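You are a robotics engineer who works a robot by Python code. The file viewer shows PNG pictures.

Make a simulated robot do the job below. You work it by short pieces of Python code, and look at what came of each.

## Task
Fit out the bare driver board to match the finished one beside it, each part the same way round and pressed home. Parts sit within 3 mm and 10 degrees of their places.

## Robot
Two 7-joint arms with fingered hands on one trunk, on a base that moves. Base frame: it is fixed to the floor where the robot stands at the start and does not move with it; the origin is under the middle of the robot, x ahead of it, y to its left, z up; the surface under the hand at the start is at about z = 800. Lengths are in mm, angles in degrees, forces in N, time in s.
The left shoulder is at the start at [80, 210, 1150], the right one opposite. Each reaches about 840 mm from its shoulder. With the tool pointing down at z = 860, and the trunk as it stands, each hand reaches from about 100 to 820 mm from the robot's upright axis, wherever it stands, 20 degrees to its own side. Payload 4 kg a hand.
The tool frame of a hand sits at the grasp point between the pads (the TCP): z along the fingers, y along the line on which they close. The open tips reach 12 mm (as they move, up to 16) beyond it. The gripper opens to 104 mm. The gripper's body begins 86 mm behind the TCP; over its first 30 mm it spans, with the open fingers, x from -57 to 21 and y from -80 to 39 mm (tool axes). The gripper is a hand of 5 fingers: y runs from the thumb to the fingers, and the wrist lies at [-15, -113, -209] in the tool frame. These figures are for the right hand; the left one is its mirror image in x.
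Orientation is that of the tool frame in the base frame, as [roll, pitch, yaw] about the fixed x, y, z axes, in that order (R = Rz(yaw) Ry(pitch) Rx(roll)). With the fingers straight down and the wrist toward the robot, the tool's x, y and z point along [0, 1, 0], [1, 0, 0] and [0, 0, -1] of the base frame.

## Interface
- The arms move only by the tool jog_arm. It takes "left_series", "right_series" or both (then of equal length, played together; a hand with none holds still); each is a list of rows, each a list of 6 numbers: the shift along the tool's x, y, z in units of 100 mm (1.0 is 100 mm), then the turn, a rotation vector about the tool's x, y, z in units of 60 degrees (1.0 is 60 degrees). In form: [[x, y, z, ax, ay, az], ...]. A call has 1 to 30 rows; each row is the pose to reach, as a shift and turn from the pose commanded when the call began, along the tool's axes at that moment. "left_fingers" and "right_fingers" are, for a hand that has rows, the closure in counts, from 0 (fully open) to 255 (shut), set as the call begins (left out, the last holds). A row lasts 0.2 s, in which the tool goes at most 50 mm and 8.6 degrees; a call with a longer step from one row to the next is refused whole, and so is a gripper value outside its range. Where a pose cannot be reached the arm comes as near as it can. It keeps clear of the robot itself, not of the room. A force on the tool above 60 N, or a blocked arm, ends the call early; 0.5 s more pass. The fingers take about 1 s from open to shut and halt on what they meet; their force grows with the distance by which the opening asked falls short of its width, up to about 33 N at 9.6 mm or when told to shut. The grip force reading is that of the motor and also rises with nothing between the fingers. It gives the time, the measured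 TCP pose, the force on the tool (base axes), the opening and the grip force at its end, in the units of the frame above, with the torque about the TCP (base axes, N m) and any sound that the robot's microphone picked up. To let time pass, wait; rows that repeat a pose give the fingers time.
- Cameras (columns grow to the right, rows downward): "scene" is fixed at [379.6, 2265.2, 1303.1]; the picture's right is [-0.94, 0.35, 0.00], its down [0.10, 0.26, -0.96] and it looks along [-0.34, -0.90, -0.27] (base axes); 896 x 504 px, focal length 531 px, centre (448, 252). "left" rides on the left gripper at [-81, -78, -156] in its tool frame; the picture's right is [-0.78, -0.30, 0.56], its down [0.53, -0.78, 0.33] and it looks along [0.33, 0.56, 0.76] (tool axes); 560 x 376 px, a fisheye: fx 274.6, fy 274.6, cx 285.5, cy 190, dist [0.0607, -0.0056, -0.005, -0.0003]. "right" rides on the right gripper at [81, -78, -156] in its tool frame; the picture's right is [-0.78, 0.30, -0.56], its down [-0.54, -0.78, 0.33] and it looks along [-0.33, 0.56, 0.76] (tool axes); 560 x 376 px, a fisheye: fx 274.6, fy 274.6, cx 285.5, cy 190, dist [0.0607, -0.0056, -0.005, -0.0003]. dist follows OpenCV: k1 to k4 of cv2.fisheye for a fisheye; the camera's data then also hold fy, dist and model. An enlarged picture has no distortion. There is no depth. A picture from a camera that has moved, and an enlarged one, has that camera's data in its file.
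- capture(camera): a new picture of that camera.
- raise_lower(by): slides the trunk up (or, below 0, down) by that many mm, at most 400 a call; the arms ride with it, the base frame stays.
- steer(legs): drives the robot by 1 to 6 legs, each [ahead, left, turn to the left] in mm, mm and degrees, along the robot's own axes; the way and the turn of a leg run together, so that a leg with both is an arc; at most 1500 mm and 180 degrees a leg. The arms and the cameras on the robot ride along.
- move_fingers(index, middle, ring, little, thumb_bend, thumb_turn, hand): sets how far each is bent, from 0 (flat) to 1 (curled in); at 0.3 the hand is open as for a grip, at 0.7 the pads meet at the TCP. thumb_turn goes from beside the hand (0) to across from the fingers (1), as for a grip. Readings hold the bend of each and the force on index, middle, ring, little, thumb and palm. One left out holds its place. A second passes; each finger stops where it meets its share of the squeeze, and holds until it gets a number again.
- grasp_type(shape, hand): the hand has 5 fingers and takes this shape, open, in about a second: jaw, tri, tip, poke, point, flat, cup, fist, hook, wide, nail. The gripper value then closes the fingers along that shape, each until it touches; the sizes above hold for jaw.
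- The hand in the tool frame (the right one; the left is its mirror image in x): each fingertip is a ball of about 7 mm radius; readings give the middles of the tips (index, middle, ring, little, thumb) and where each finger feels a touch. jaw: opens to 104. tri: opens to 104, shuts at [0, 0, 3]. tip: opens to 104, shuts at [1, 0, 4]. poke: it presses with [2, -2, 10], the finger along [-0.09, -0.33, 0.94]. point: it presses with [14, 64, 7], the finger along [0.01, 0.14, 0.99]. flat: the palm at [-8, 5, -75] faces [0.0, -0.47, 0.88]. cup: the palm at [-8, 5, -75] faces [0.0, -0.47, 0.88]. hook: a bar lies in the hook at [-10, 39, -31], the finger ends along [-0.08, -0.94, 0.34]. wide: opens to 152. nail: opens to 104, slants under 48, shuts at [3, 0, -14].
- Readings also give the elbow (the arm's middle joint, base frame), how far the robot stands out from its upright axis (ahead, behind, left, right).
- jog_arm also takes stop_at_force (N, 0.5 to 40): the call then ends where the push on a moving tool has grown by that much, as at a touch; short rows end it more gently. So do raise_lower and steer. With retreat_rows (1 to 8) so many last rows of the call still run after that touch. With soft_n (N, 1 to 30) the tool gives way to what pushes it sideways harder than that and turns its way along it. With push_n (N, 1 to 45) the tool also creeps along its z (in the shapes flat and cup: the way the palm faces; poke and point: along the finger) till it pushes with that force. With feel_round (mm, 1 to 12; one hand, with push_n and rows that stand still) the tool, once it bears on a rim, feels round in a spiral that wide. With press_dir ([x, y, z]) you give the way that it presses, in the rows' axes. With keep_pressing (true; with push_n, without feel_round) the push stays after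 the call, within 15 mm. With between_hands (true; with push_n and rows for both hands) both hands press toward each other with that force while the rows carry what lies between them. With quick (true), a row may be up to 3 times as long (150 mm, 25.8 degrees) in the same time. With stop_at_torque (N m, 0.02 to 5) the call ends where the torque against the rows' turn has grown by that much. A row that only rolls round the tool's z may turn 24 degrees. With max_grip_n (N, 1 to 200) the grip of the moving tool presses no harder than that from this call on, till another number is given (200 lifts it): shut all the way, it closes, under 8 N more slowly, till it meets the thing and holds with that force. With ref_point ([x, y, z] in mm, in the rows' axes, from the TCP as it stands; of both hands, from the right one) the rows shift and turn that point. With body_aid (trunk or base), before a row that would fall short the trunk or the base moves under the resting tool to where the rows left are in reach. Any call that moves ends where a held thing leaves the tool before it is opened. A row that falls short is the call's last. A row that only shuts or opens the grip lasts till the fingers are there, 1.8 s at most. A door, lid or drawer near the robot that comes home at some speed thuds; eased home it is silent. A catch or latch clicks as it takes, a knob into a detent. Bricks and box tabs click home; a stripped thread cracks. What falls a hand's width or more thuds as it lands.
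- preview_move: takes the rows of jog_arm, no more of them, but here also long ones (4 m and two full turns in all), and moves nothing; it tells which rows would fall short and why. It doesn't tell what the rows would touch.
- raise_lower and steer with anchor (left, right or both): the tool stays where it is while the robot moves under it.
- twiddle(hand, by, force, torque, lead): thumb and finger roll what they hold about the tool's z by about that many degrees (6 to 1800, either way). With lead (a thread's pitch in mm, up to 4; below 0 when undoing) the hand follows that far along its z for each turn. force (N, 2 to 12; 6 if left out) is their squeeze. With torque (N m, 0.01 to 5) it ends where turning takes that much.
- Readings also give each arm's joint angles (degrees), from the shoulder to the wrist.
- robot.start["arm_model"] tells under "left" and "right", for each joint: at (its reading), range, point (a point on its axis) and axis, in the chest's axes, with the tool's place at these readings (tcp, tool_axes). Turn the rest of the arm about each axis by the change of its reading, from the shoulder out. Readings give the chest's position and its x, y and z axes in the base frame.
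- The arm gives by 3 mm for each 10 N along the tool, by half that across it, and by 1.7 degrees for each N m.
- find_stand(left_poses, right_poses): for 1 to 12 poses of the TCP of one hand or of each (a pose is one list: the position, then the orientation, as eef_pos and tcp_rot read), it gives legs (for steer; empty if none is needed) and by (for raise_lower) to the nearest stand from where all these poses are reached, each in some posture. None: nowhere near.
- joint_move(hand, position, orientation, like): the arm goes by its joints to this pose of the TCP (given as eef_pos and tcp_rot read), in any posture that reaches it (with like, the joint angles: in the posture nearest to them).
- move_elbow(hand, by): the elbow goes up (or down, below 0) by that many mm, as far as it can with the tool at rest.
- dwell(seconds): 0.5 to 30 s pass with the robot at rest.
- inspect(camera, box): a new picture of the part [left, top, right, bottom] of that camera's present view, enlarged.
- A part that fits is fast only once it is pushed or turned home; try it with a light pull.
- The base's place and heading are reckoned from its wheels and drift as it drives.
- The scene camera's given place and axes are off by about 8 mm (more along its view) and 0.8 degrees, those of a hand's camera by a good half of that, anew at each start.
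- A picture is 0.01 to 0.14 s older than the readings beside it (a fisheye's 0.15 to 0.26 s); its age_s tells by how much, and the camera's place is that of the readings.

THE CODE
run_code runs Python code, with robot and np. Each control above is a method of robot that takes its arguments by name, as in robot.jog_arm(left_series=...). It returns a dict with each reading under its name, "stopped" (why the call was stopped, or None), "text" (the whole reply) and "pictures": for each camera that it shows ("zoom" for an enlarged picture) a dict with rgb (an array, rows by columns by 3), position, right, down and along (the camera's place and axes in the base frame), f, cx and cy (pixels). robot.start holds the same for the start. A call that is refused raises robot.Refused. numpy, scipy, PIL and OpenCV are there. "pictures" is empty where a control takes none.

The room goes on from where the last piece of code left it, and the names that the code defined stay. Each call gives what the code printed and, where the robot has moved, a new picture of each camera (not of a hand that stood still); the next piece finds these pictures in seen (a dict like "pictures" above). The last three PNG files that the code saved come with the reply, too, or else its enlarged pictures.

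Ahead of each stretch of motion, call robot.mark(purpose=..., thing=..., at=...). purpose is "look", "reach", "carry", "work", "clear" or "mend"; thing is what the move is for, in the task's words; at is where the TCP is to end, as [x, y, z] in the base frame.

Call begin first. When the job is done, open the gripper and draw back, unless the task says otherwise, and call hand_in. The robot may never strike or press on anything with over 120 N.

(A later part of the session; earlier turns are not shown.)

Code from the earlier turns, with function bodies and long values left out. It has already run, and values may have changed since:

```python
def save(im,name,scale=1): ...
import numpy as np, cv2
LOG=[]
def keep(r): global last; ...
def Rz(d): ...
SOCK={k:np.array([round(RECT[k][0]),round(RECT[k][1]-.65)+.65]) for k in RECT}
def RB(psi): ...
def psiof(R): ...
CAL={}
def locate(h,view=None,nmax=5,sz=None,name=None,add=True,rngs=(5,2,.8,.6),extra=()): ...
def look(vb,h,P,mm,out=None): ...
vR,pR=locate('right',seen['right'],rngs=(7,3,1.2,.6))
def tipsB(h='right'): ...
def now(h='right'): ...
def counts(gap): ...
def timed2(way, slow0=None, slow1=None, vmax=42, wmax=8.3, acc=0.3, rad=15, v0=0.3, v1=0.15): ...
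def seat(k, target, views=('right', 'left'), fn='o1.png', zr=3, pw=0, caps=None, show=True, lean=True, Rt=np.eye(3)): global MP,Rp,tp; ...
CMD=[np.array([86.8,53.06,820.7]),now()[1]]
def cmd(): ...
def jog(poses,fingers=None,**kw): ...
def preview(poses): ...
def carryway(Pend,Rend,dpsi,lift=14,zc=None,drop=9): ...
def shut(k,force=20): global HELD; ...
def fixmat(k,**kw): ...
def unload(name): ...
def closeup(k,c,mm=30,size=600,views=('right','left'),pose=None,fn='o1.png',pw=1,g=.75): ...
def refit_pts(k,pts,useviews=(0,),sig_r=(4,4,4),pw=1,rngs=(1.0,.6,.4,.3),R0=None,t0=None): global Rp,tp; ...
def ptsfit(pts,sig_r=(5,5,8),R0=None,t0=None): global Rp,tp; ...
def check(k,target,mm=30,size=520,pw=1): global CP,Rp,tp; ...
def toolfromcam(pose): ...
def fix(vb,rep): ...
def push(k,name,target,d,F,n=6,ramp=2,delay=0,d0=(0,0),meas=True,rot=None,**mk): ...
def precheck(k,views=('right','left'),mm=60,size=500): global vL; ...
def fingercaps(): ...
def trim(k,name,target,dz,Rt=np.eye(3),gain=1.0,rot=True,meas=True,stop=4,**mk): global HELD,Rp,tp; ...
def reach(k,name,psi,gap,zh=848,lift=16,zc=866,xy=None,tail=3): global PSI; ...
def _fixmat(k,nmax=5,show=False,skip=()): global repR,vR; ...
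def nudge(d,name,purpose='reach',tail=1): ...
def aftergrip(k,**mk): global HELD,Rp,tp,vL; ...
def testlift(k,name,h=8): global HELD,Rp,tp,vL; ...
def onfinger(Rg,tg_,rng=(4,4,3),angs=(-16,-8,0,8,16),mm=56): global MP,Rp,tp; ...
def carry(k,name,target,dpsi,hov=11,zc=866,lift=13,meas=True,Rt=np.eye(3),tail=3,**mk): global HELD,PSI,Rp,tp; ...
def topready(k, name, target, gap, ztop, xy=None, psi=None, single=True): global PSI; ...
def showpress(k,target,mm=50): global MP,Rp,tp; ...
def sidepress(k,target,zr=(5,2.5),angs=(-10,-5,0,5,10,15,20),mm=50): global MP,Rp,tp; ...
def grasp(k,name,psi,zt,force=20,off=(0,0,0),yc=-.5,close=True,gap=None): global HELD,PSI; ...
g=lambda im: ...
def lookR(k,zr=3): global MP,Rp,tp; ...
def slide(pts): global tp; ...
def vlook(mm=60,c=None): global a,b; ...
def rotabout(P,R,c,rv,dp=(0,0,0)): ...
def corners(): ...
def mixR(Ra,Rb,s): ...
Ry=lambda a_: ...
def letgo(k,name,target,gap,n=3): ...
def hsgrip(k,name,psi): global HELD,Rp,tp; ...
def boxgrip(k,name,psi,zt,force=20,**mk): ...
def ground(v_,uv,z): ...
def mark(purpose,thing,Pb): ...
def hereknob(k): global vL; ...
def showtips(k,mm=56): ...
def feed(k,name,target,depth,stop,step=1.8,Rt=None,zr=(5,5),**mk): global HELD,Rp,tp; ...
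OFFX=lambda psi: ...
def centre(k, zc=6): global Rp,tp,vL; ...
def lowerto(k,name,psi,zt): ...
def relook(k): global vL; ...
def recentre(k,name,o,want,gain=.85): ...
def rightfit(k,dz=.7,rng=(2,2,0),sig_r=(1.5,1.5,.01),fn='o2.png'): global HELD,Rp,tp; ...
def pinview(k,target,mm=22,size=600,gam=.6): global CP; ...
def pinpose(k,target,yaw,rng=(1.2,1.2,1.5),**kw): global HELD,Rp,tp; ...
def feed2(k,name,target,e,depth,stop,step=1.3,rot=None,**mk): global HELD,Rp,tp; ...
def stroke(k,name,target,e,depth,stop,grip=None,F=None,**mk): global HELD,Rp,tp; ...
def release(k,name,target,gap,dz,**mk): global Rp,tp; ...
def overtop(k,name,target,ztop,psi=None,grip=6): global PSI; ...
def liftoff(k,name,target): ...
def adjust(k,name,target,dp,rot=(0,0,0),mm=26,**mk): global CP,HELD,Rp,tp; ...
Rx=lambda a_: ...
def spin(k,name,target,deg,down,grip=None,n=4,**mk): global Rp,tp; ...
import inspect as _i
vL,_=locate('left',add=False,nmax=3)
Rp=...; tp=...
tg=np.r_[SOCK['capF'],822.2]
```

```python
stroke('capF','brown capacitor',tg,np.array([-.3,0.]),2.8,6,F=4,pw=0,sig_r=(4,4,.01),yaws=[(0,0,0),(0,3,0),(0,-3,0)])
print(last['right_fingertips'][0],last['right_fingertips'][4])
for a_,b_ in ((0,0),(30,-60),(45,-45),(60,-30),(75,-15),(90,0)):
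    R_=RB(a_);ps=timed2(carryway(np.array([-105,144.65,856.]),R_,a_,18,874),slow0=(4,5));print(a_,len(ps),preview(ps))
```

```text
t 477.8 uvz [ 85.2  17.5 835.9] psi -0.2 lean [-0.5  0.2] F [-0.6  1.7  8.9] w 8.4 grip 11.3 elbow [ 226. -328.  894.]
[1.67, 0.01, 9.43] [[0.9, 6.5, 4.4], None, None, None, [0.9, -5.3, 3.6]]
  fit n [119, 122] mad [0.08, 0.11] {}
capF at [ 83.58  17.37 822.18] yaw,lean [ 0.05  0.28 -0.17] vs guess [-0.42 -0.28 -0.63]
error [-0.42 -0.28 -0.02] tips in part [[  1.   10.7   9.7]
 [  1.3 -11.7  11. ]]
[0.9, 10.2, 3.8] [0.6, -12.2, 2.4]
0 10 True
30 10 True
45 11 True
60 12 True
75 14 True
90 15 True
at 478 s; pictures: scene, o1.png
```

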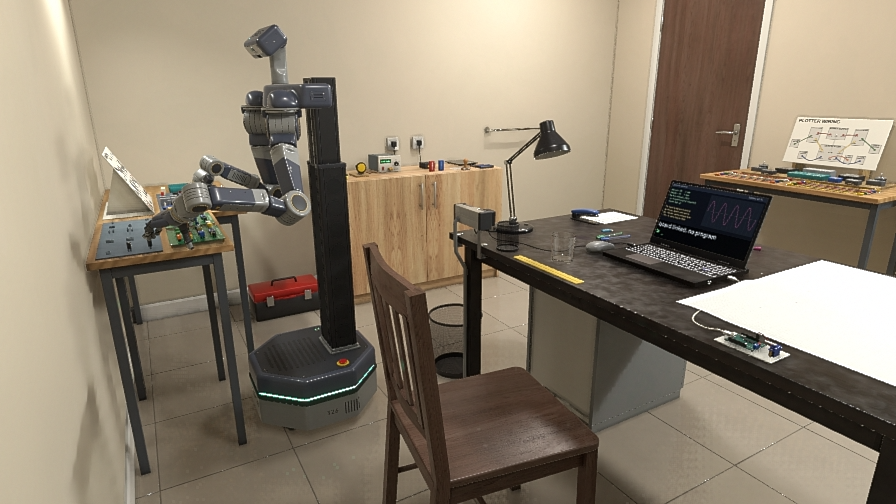

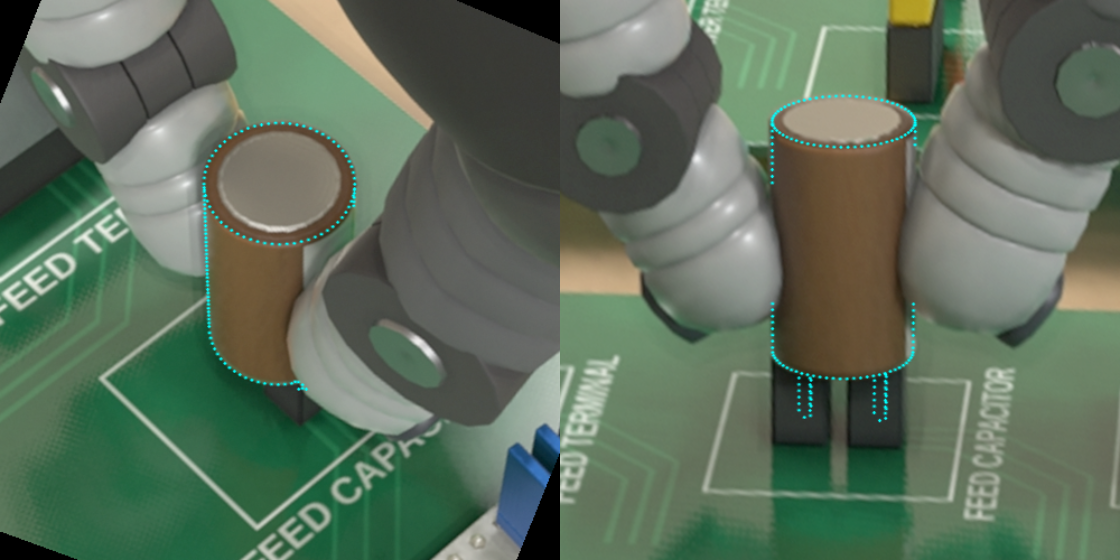

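```python
print('left TCP',(CAL['T'][1]@np.array(last['left_eef_pos'])+CAL['T'][0]).round(0) if 'left_eef_pos' in last else [k_ for k_ in last if k_.startswith('left')])
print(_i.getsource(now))
```

```text
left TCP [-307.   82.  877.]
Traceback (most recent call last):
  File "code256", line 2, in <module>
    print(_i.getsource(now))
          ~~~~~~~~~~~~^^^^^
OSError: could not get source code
at 478 s; pictures: none, as the robot has not moved
```

```python
P,R=now();CMD[0][2]=P[2]-.42*9.4
letgo('capF','brown capacitor',tg,21,n=3)
PSI=psiof(now()[1]);print(PSI)
print(reach('capB','black capacitor',68,24,zh=854,lift=23,zc=876))
```

```text
t 478.9 uvz [ 85.9  16.5 835. ] psi -0.3 lean [-0.3 -0.2] F [ 0.1 -0.   0. ] w 18.6 grip 0.1 elbow [ 226. -328.  894.]
   !! ['heard: pop']
-0.2798923564826978
t 482.5 uvz [-104.7  147.8  851.2] psi 68.1 lean [-0.1 -0.4] F [ 0.6 -0.6  0.7] w 25.7 grip 0.1 elbow [  70. -164.  970.]
mat fix [-1.04 -0.52  0.25 -0.02  0.01 -0.17] [('capB', 0.01), ('fuseR', 0.06), ('power', 0.11), ('fuseY', 0.12)]
hand - asked [-0.84  1.57 -2.28]
True
at 483 s; pictures: scene, right, o1.png
```

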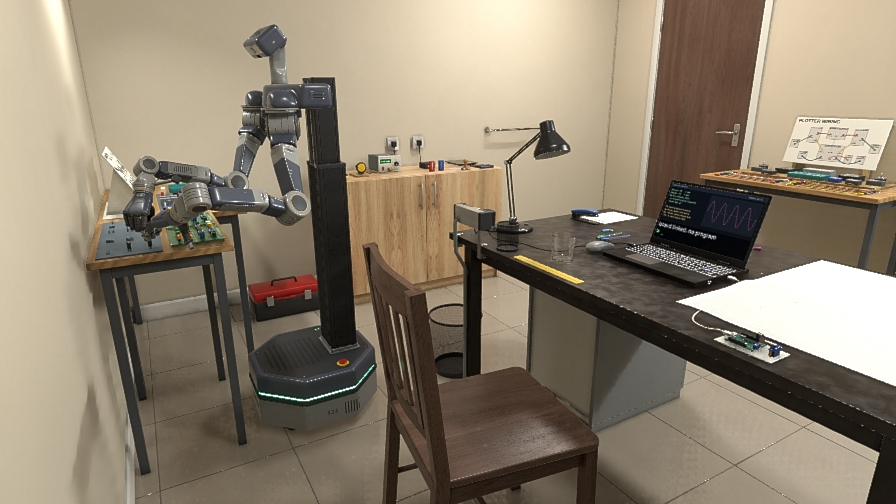

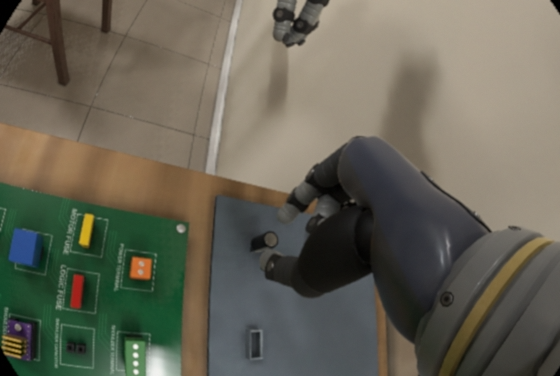

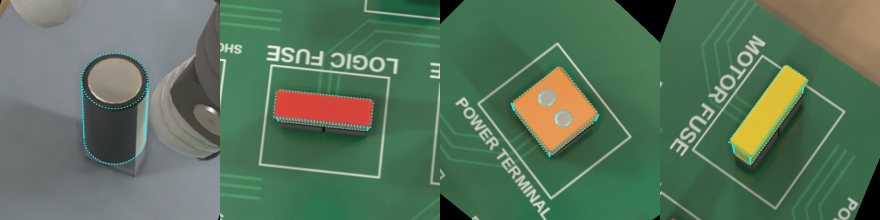

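```python
vL,_=locate('left',add=False,nmax=3)
seat('capF',tg,views=('left',),caps=[])
save(np.hstack([g(look(vL,'left',tg+[0,0,8],44,600)['rgb']),g(look(vL,'left',tg+[0,0,-1],20,600)['rgb'])]),'o2.png')
```

```text
fit n [132] mad [0.1] {}
SEAT capF error [-0.   -0.04 -0.02] yaw,lean [-0.  -0.8 -0.2]
at 483 s; pictures: o1.png, o2.png
```

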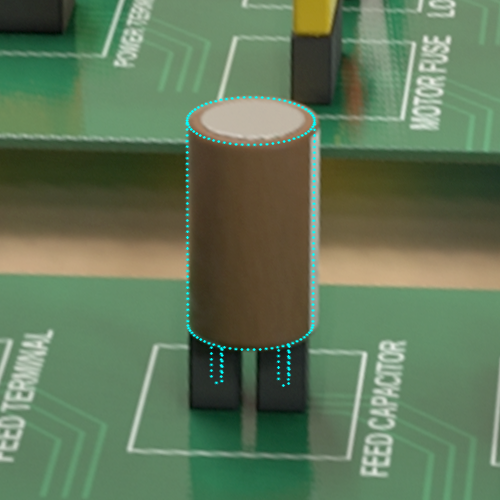

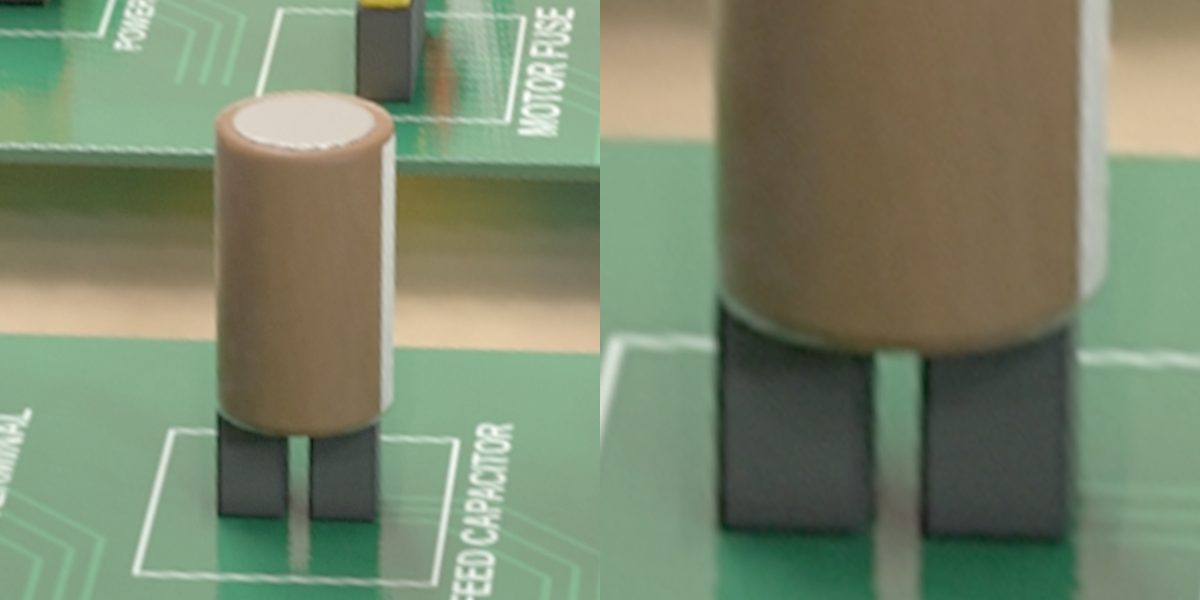

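```python
print(type(LOG),len(LOG));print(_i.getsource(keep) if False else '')
try:
    for r_ in LOG:
        t_=r_ if isinstance(r_,str) else (r_.get('text','') if isinstance(r_,dict) else str(r_))
        for l in t_.split('\n'):
            if 'heard' in l: print(t_.split('\n')[0][:60],'|',l[:80])
except Exception as e_: print(e_)
print(str(LOG[-2])[:1500])
```

```text
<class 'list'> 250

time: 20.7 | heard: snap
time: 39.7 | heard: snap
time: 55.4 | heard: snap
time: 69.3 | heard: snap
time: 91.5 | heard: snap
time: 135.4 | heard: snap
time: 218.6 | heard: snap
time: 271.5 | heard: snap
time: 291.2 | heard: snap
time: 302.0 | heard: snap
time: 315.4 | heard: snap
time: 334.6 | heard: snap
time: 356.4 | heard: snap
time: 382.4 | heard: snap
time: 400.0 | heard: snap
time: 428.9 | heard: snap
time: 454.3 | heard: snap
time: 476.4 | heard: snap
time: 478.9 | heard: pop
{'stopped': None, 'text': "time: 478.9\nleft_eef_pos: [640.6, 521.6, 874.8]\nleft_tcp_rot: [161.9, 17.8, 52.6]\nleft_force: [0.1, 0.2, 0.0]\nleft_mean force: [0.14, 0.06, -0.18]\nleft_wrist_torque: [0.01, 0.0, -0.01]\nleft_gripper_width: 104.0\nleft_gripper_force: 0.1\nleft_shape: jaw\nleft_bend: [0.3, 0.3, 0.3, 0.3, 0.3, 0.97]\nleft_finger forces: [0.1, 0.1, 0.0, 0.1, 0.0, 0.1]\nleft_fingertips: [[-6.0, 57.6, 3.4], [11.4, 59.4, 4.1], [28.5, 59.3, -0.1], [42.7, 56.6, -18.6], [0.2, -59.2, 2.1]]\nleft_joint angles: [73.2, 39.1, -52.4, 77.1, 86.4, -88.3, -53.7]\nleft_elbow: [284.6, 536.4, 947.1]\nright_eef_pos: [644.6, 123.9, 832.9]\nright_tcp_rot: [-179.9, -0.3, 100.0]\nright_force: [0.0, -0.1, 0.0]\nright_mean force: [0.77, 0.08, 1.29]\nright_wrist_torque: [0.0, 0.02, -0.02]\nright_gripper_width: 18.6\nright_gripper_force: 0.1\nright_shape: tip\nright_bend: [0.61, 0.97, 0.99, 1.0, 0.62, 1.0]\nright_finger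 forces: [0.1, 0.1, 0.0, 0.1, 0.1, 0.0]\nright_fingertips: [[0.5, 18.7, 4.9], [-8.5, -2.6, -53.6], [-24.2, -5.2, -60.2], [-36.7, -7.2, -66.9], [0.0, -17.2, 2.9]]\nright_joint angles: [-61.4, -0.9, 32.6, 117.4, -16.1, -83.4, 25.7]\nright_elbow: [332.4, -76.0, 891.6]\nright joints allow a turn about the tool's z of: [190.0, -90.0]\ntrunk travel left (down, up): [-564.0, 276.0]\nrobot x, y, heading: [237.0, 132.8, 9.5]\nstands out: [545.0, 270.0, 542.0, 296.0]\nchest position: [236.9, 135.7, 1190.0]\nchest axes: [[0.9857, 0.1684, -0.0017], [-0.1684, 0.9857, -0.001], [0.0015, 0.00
at 483 s; pictures: none, as the robot has not moved
```

```python
o=lowerto('capB','black capacitor',68,831.5)
```

```text
t 484.0 uvz [-105.9  144.   832.9] psi 68.0 lean [-0.2  0. ] F [-0.6  0.  -0.5] w 25.7 grip 0.1 elbow [  76. -169.  962.]
mat fix [ 0.17  0.39  0.18  0.    0.   -0.07] [('capB', 0.0), ('fuseR', 0.08), ('power', 0.12), ('fuseY', 0.09)]
part in tool axes [-0.59 -0.51 16.57] tips [0.3, 17.8, 4.0] [0.3, -20.3, 2.5]
at 484 s; pictures: scene, right, o1.png
```

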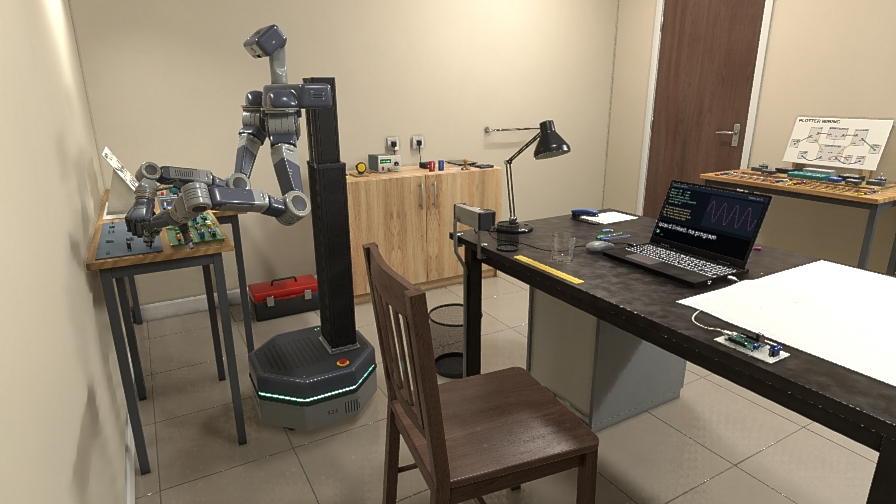

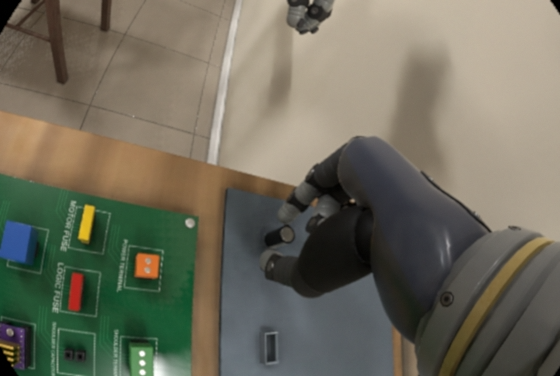

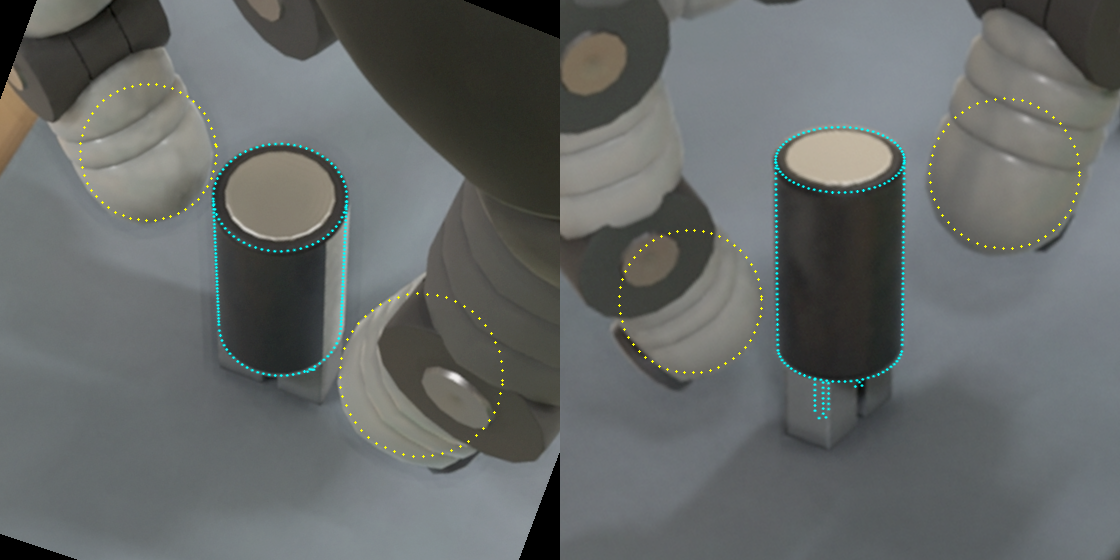

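```python
P,R=cmd();P1=P+R@np.array([-.6,.1,.6]);mark('reach','black capacitor',P1)
jog([(P1,R),(P1,R)],255,max_grip_n=7.5)
print('touch',last.get('right_touch'),'tips',last['right_fingertips'][0],last['right_fingertips'][4])
aftergrip('capB',pw=0,sig_r=(3,3,.01),yaws=[(0,0,0),(0,4,0),(0,-4,0)]);print('tips in part',((tipsB()[[0,4]]-tp)@Rp).round(1), 'in tool',((tipsB()[[0,4]]-tp)@now()[1]).round(1))
```

```text
t 485.9 uvz [-105.7  144.7  832.4] psi 68.0 lean [-0.2 -0. ] F [-0.1  0.1 -0.2] w 11.7 grip 7.3 elbow [  79. -168.  962.]
touch [[0.9, 6.6, 3.0], None, None, None, [0.3, -5.9, 3.0]] tips [1.2, 11.8, 3.7] [0.8, -10.5, 2.5]
mat fix [ 0.13  0.29 -0.03  0.    0.   -0.06] [('fuseR', 0.08), ('power', 0.13), ('fuseY', 0.08)]
  fit n [104, 95] mad [0.07, 0.12] {}
capB at [-105.62  145.    816.34] yaw,lean [90.01 -2.17  0.48] vs guess [-0.62  0.35 -0.56]
in hand [-0.44  0.02 15.71]
tips in part [[ 2.8 11.  12.5]
 [-5.2 -9.8 12.8]] in tool [[  1.6  11.8 -12. ]
 [  1.2 -10.5 -13.2]]
at 486 s; pictures: scene, right, o2.png
```

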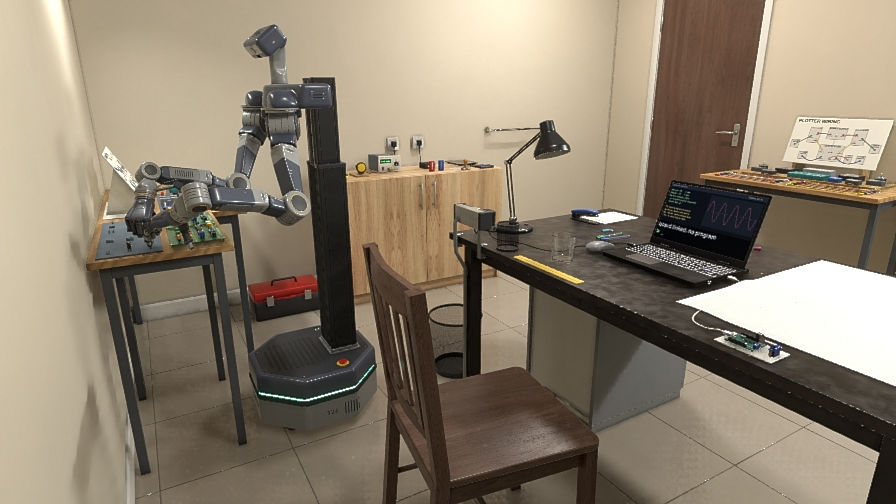

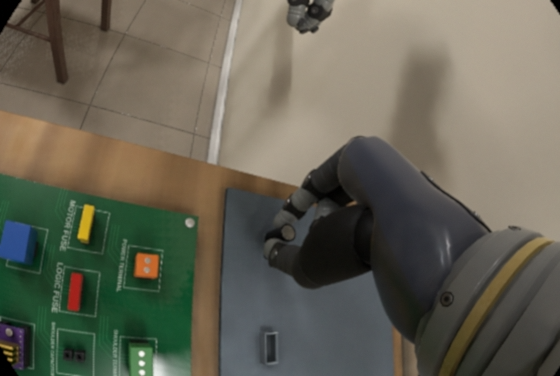

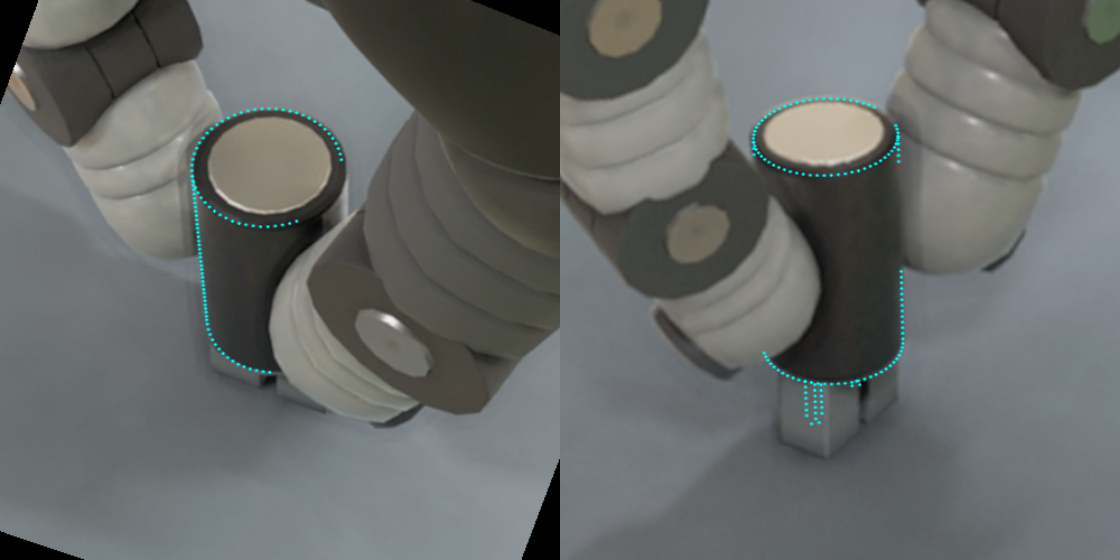

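```python
P,R=cmd();P1=P+R@np.array([-1.25,0,0]);mark('reach','black capacitor',P1)
jog([(P,R),(P,R),((P+P1)/2,R),(P1,R),(P1,R),(P1,R)],counts(20))
o=relook('capB')
```

```text
t 487.9 uvz [-106.1  145.6  832.3] psi 68.0 lean [-0.2 -0. ] F [0.7 0.8 0.3] w 19.7 grip 0.0 elbow [  76. -165.  967.]
mat fix [-0.59 -0.29 -1.58 -0.03  0.   -0.21] [('capB', 0.03), ('fuseR', 0.09), ('power', 0.13), ('fuseY', 0.18)]
part in tool axes [ 1.31 -0.34 15.19] tips [-0.2, 17.8, 3.9] [-0.1, -17.3, 3.5]
at 488 s; pictures: scene, right, o1.png
```

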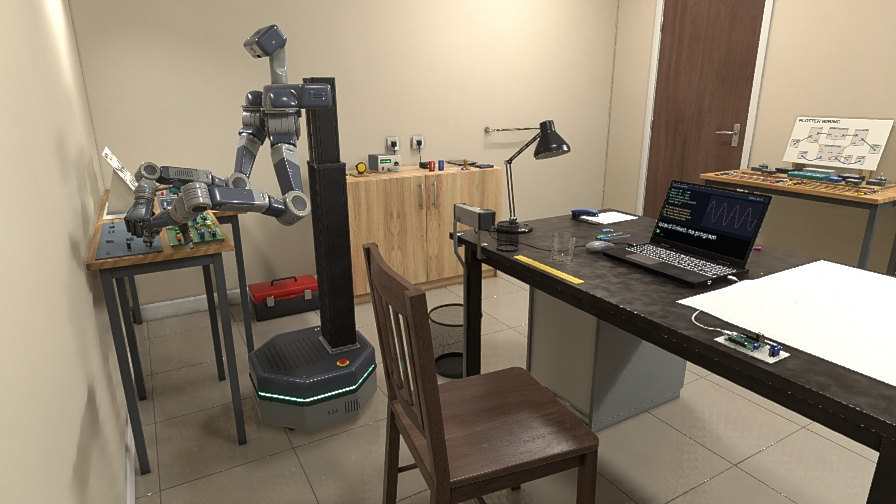

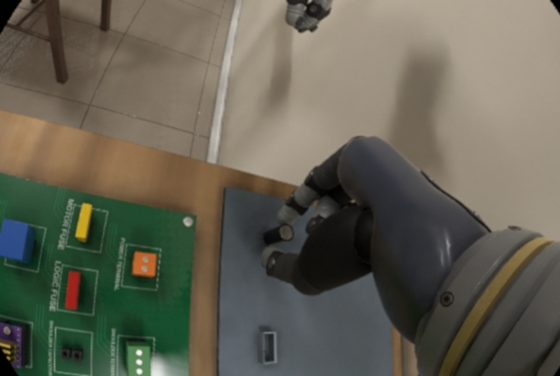

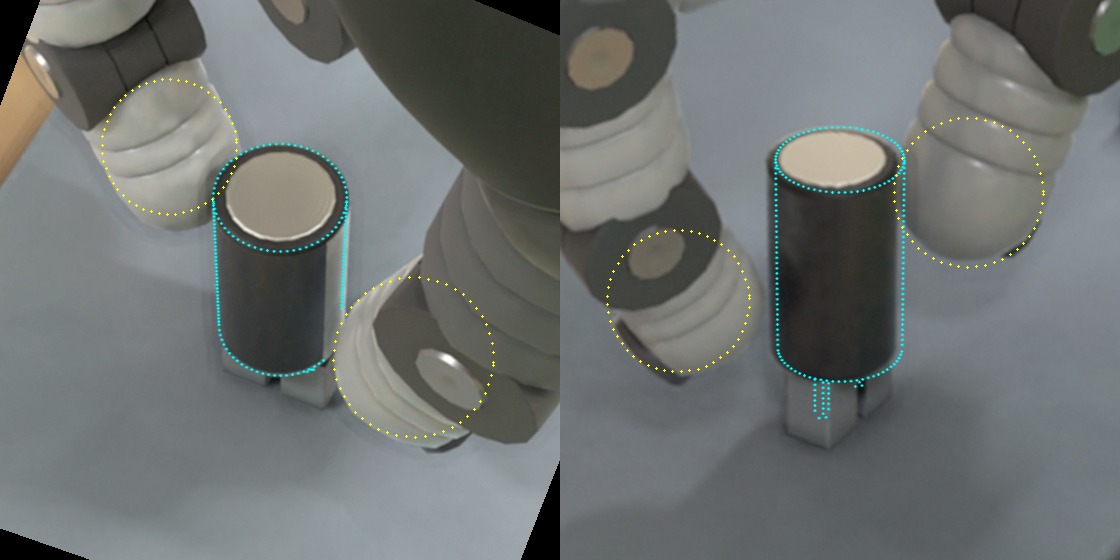

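```python
aftergrip('capB',pw=0,sig_r=(3,3,.01),yaws=[(0,0,0),(0,3,0),(0,-3,0)]);print('axis at pinch height, tool axes',((tp+Rp@[0,0,12.5]-now()[0])@now()[1]).round(2))
```

```text
mat fix [-0.56 -0.27 -1.01 -0.    0.01 -0.05] [('power', 0.11), ('fuseR', 0.16), ('fuseY', 0.08)]
  fit n [146, 155] mad [0.07, 0.08] {}
capB at [-105.55  145.14  816.09] yaw,lean [ 9.0e+01 -7.0e-02  1.5e-01] vs guess [-0.55  0.49 -0.81]
in hand [ 0.92  0.11 15.82]
axis at pinch height, tool axes [0.93 0.19 3.32]
at 488 s; pictures: o2.png
```

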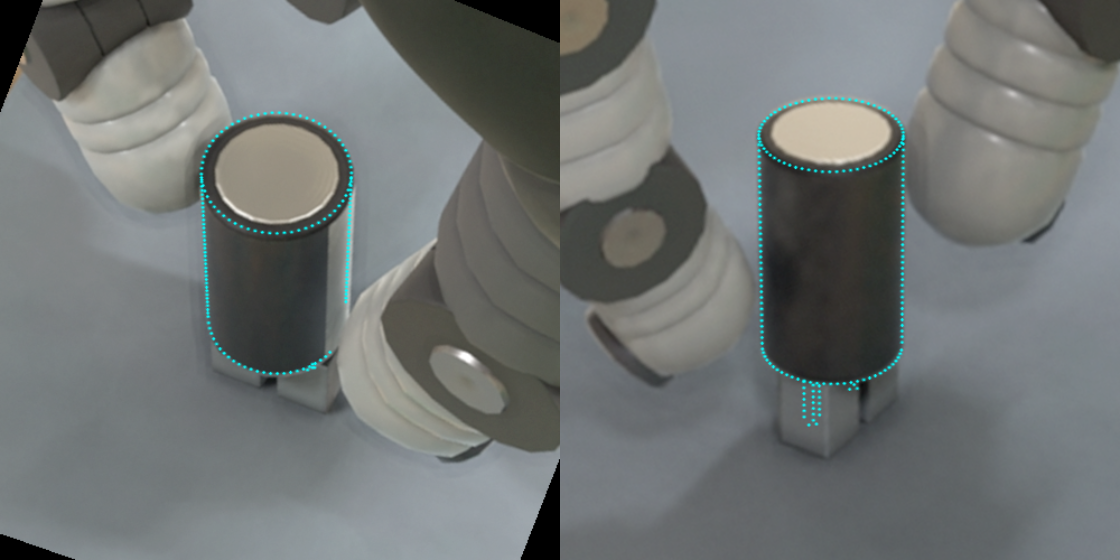

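```python
shut('capB',7.5)
aftergrip('capB',pw=0,sig_r=(3,3,.01),yaws=[(0,0,0),(0,3,0),(0,-3,0)]);print('axis at pinch height, tool axes',((tp+Rp@[0,0,12.5]-now()[0])@now()[1]).round(2))
```

```text
t 489.2 uvz [-105.   146.   831.9] psi 67.9 lean [-0.3 -0. ] F [ 0.6 -0.2 -0.8] w 9.6 grip 7.1 elbow [  76. -165.  967.]
touch [[1.3, 4.8, 4.3], None, None, None, [1.0, -7.1, 3.4]] tips [0.6, 9.6, 3.5] [0.2, -13.7, 2.8]
mat fix [-0.61 -0.31 -0.89 -0.    0.01 -0.05] [('power', 0.12), ('fuseR', 0.15), ('fuseY', 0.08)]
  fit n [126, 113] mad [0.09, 0.09] {}
capB at [-104.46  144.36  816.28] yaw,lean [ 9.0e+01 -3.8e-01 -1.0e-02] vs guess [ 0.54 -0.29 -0.62]
in hand [ 1.17 -1.23 15.64]
axis at pinch height, tool axes [ 1.24 -1.1   3.14]
at 489 s; pictures: scene, right, o2.png
```

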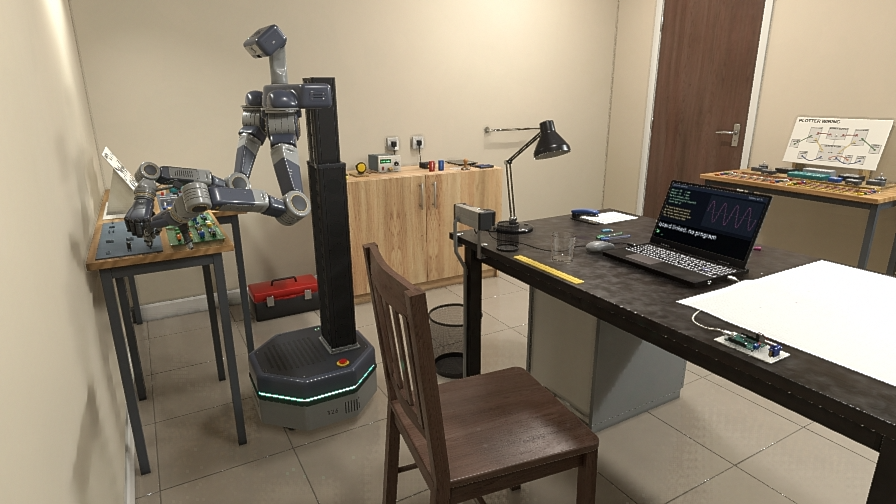

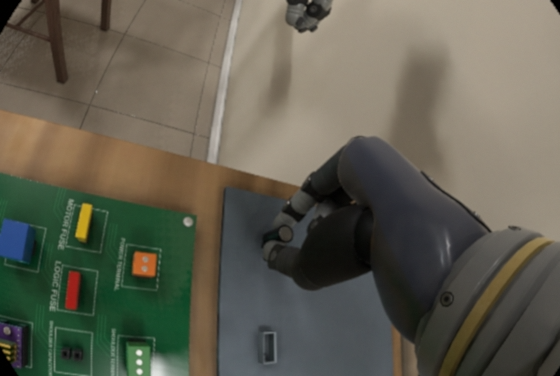

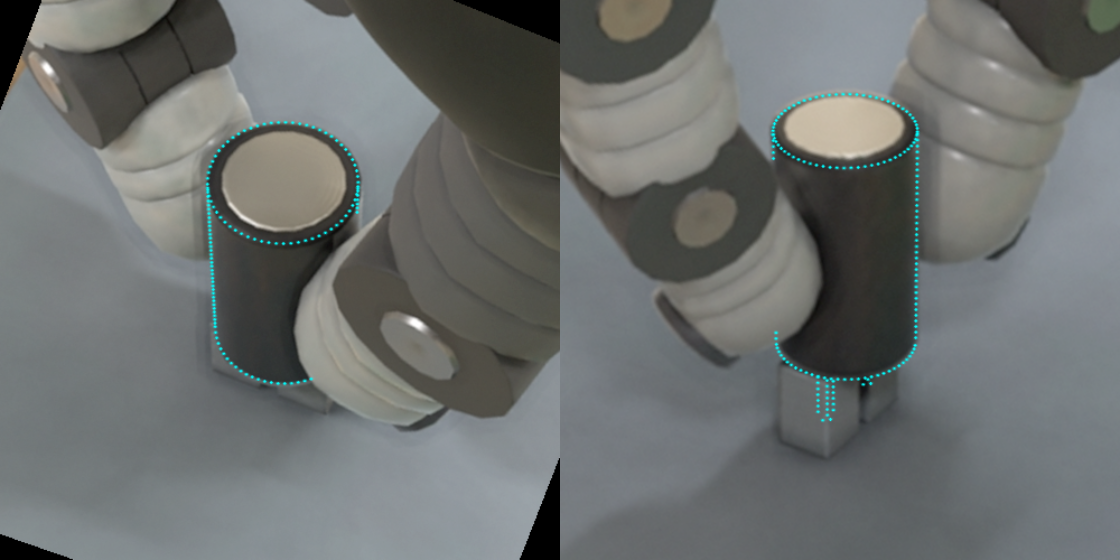

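```python
tg=np.r_[SOCK['capE'],822.2];print(tg)
print(carry('capB','black capacitor',tg,-90,hov=13,zc=872,lift=14,pw=0,sig_r=(4,4,.01),yaws=[(0,0,0),(0,5,0),(0,-5,0)],rng=(2.4,2.4,2.4)))
print('pin tips',(tp+Rp@[0,0,-7]-tg).round(2),'axis at pinch height, tool axes',((tp+Rp@[0,0,12.5]-now()[0])@now()[1]).round(2),last['right_fingertips'][0],last['right_fingertips'][4])
save(np.hstack([g(look(v_,h,tg+[0,0,6],30,600)['rgb']) for v_,h in((vR,'right'),(vL,'left'))]),'o2.png')
```

```text
[ 32.    17.65 822.2 ]
t 493.4 uvz [ 35.8  17.1 850.5] psi -22.3 lean [0.1 1. ] F [-0.  -0.1 -1.2] w 9.5 grip 7.4 elbow [ 158. -302.  894.]
  fit n [118, 129] mad [0.08, 0.08] {}
capB at [ 34.16  16.68 835.04] yaw,lean [-0.08  0.84 -0.14] vs guess [-0.36 -0.21  0.18]
error to socket [ 2.16 -0.97 12.84] hand-asked [ 2.49 -0.85 -0.33] in hand [ 1.42 -1.56 15.45]
True
pin tips [ 2.05 -0.96  5.84] axis at pinch height, tool axes [ 1.31 -1.31  2.96] [0.6, 9.6, 3.5] [0.2, -13.7, 2.8]
at 493 s; pictures: scene, right, o1.png, o2.png
```

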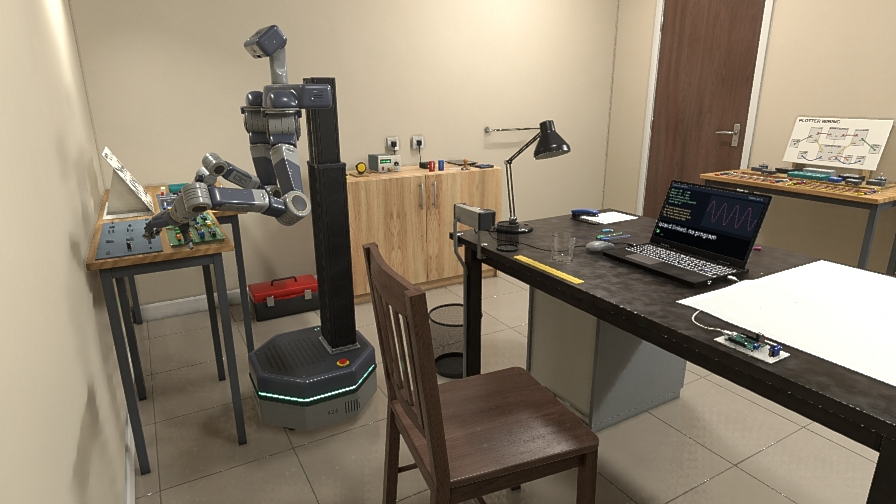

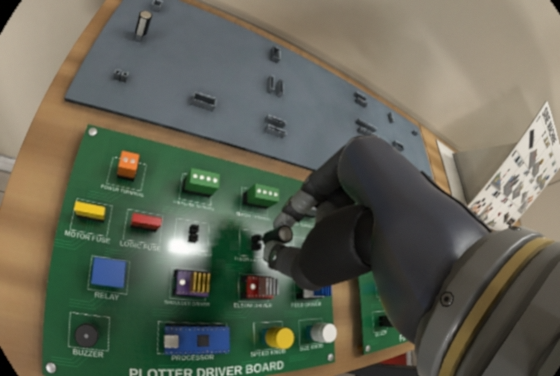

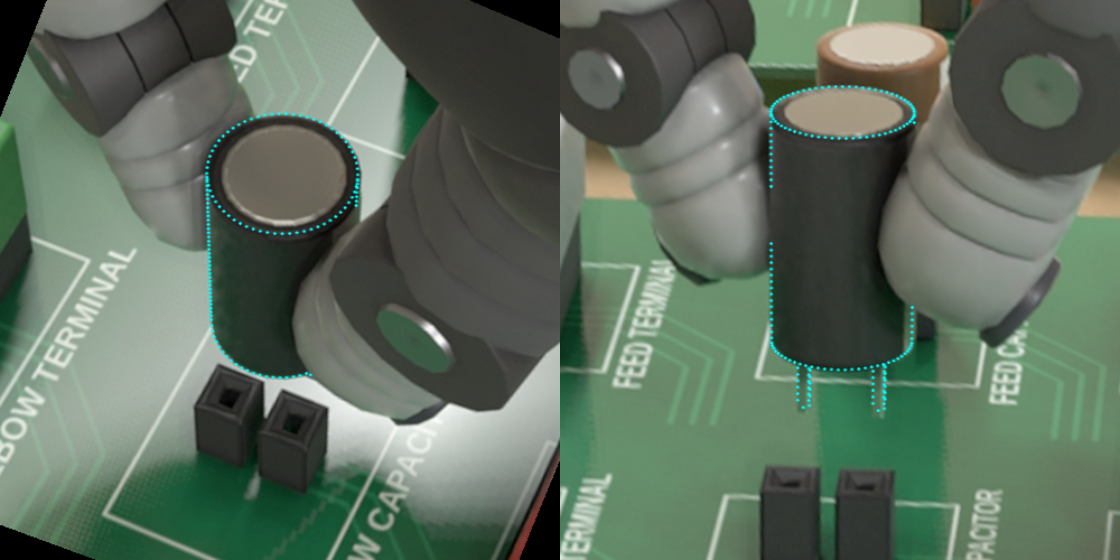

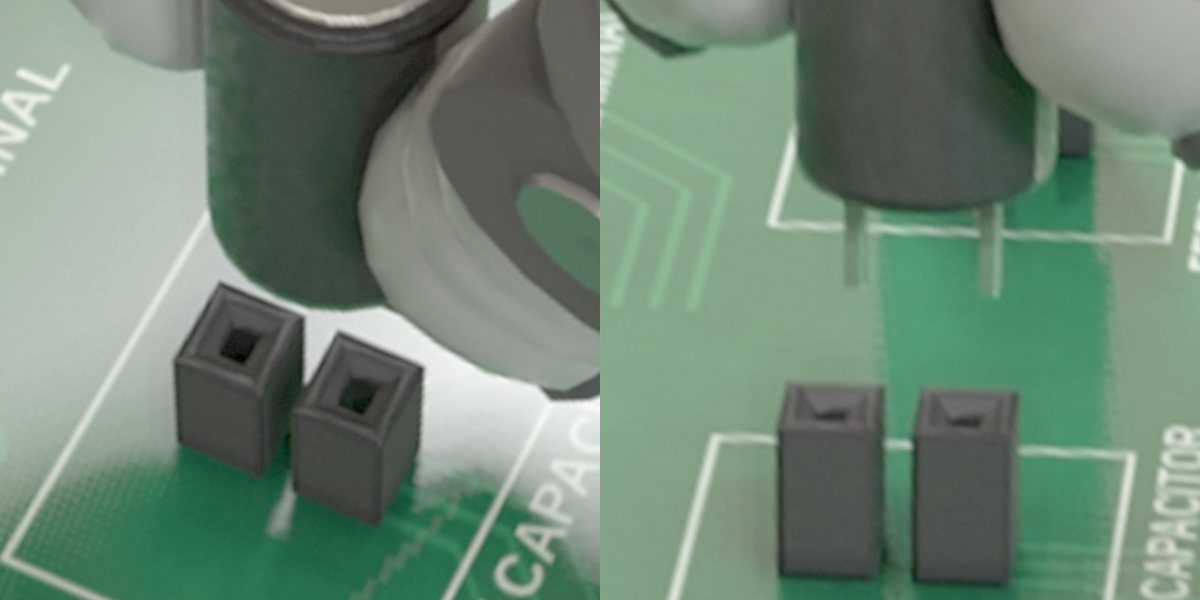

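```python
Rp=Rz(-2.5)@Rp
trim('capB','black capacitor',tg,8.7,pw=0,sig_r=(3,3,.01),rot=True,gain=.85,yaws=[(0,0,0),(0,3,0),(0,-3,0)])
print('pin tips',(tp+Rp@[0,0,-7]-tg).round(2),'axis at pinch height, tool axes',((tp+Rp@[0,0,12.5]-now()[0])@now()[1]).round(2))
save(np.hstack([g(look(v_,h,tg+[0,0,3],24,600)['rgb']) for v_,h in((vR,'right'),(vL,'left'))]),'o2.png')
```

```text
t 494.6 uvz [ 33.3  17.3 846. ] psi -19.5 lean [0.8 0.4] F [-0.2 -0.6  0.3] w 9.5 grip 7.4 elbow [ 163. -299.  897.]
  fit n [127, 132] mad [0.09, 0.1] {}
capB at [ 30.93  16.59 831.46] yaw,lean [0.15 0.63 0.41] vs guess [-0.22 -0.11  0.04]
error to socket [-1.07 -1.06  9.26] hand-asked [-1.2  -0.68  0.52] asked move [-2.05  0.93 -4.12] in hand [ 1.59 -1.73 15.41]
pin tips [-1.15 -1.11  2.27] axis at pinch height, tool axes [ 1.37 -1.44  2.92]
at 495 s; pictures: scene, right, o1.png, o2.png
```

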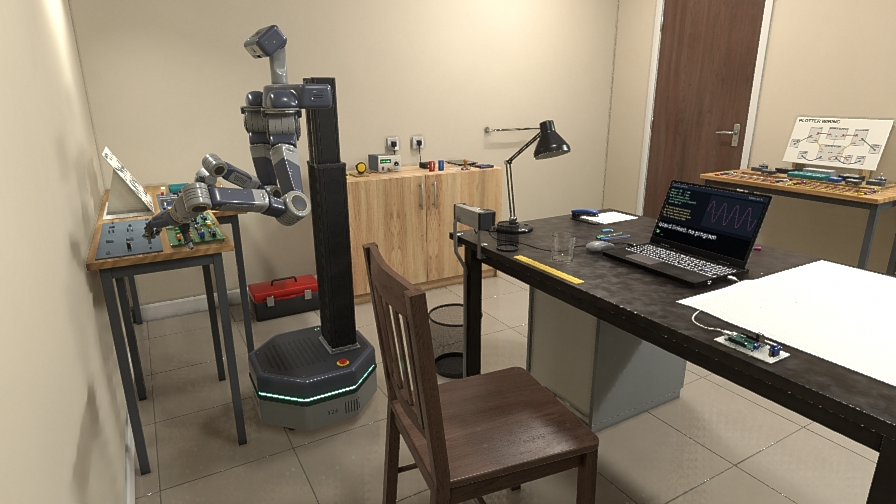

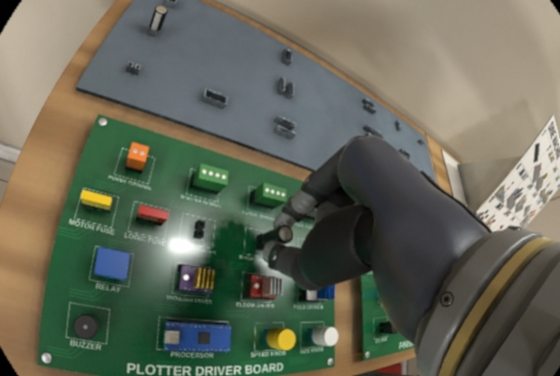

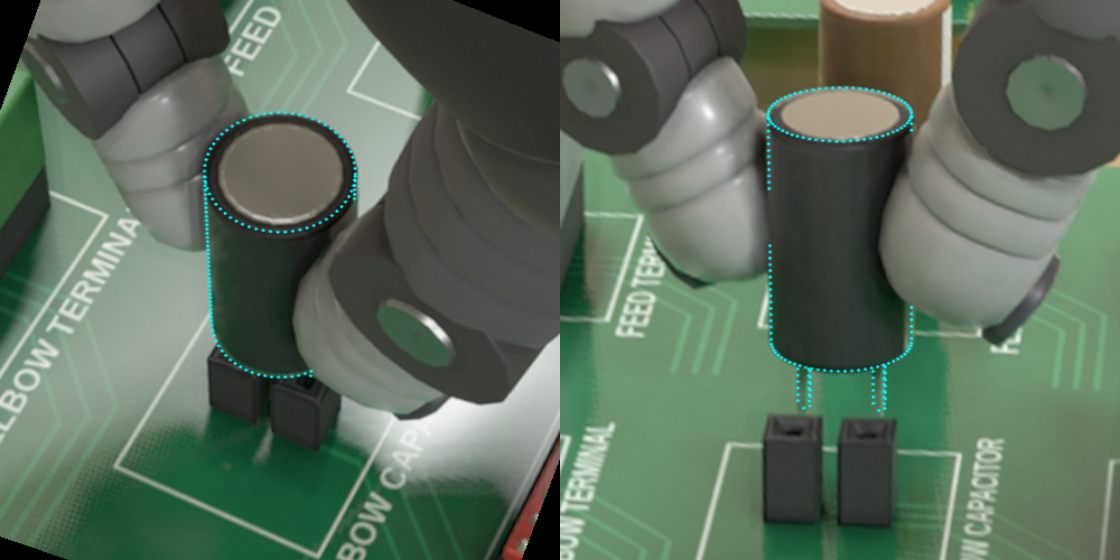

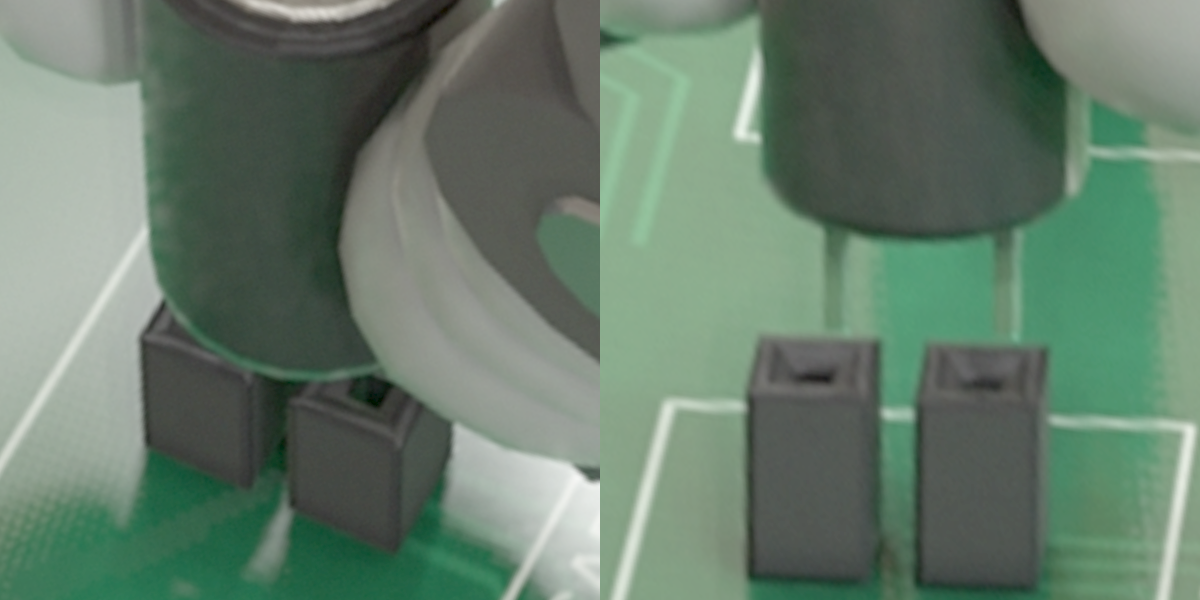

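```python
adjust('capB','black capacitor',tg,(0.75,0.75,-1.2),pw=0,sig_r=(3,3,.01),mm=24)
```

```text
t 495.6 uvz [ 32.3  20.8 846.1] psi -19.4 lean [0.8 0.5] F [0.4 0.4 1.2] w 9.6 grip 7.5 elbow [ 156. -302.  891.]
  fit n [124, 132] mad [0.09, 0.08] {}
capB at [ 31.19  18.58 830.25] yaw,lean [ 0.11 -1.36  1.29] vs guess [ 0.49 -0.19 -0.03]
error [-0.81  0.93  8.05] tips [-0.64  0.77  1.05]
at 496 s; pictures: scene, o1.png, o2.png
```

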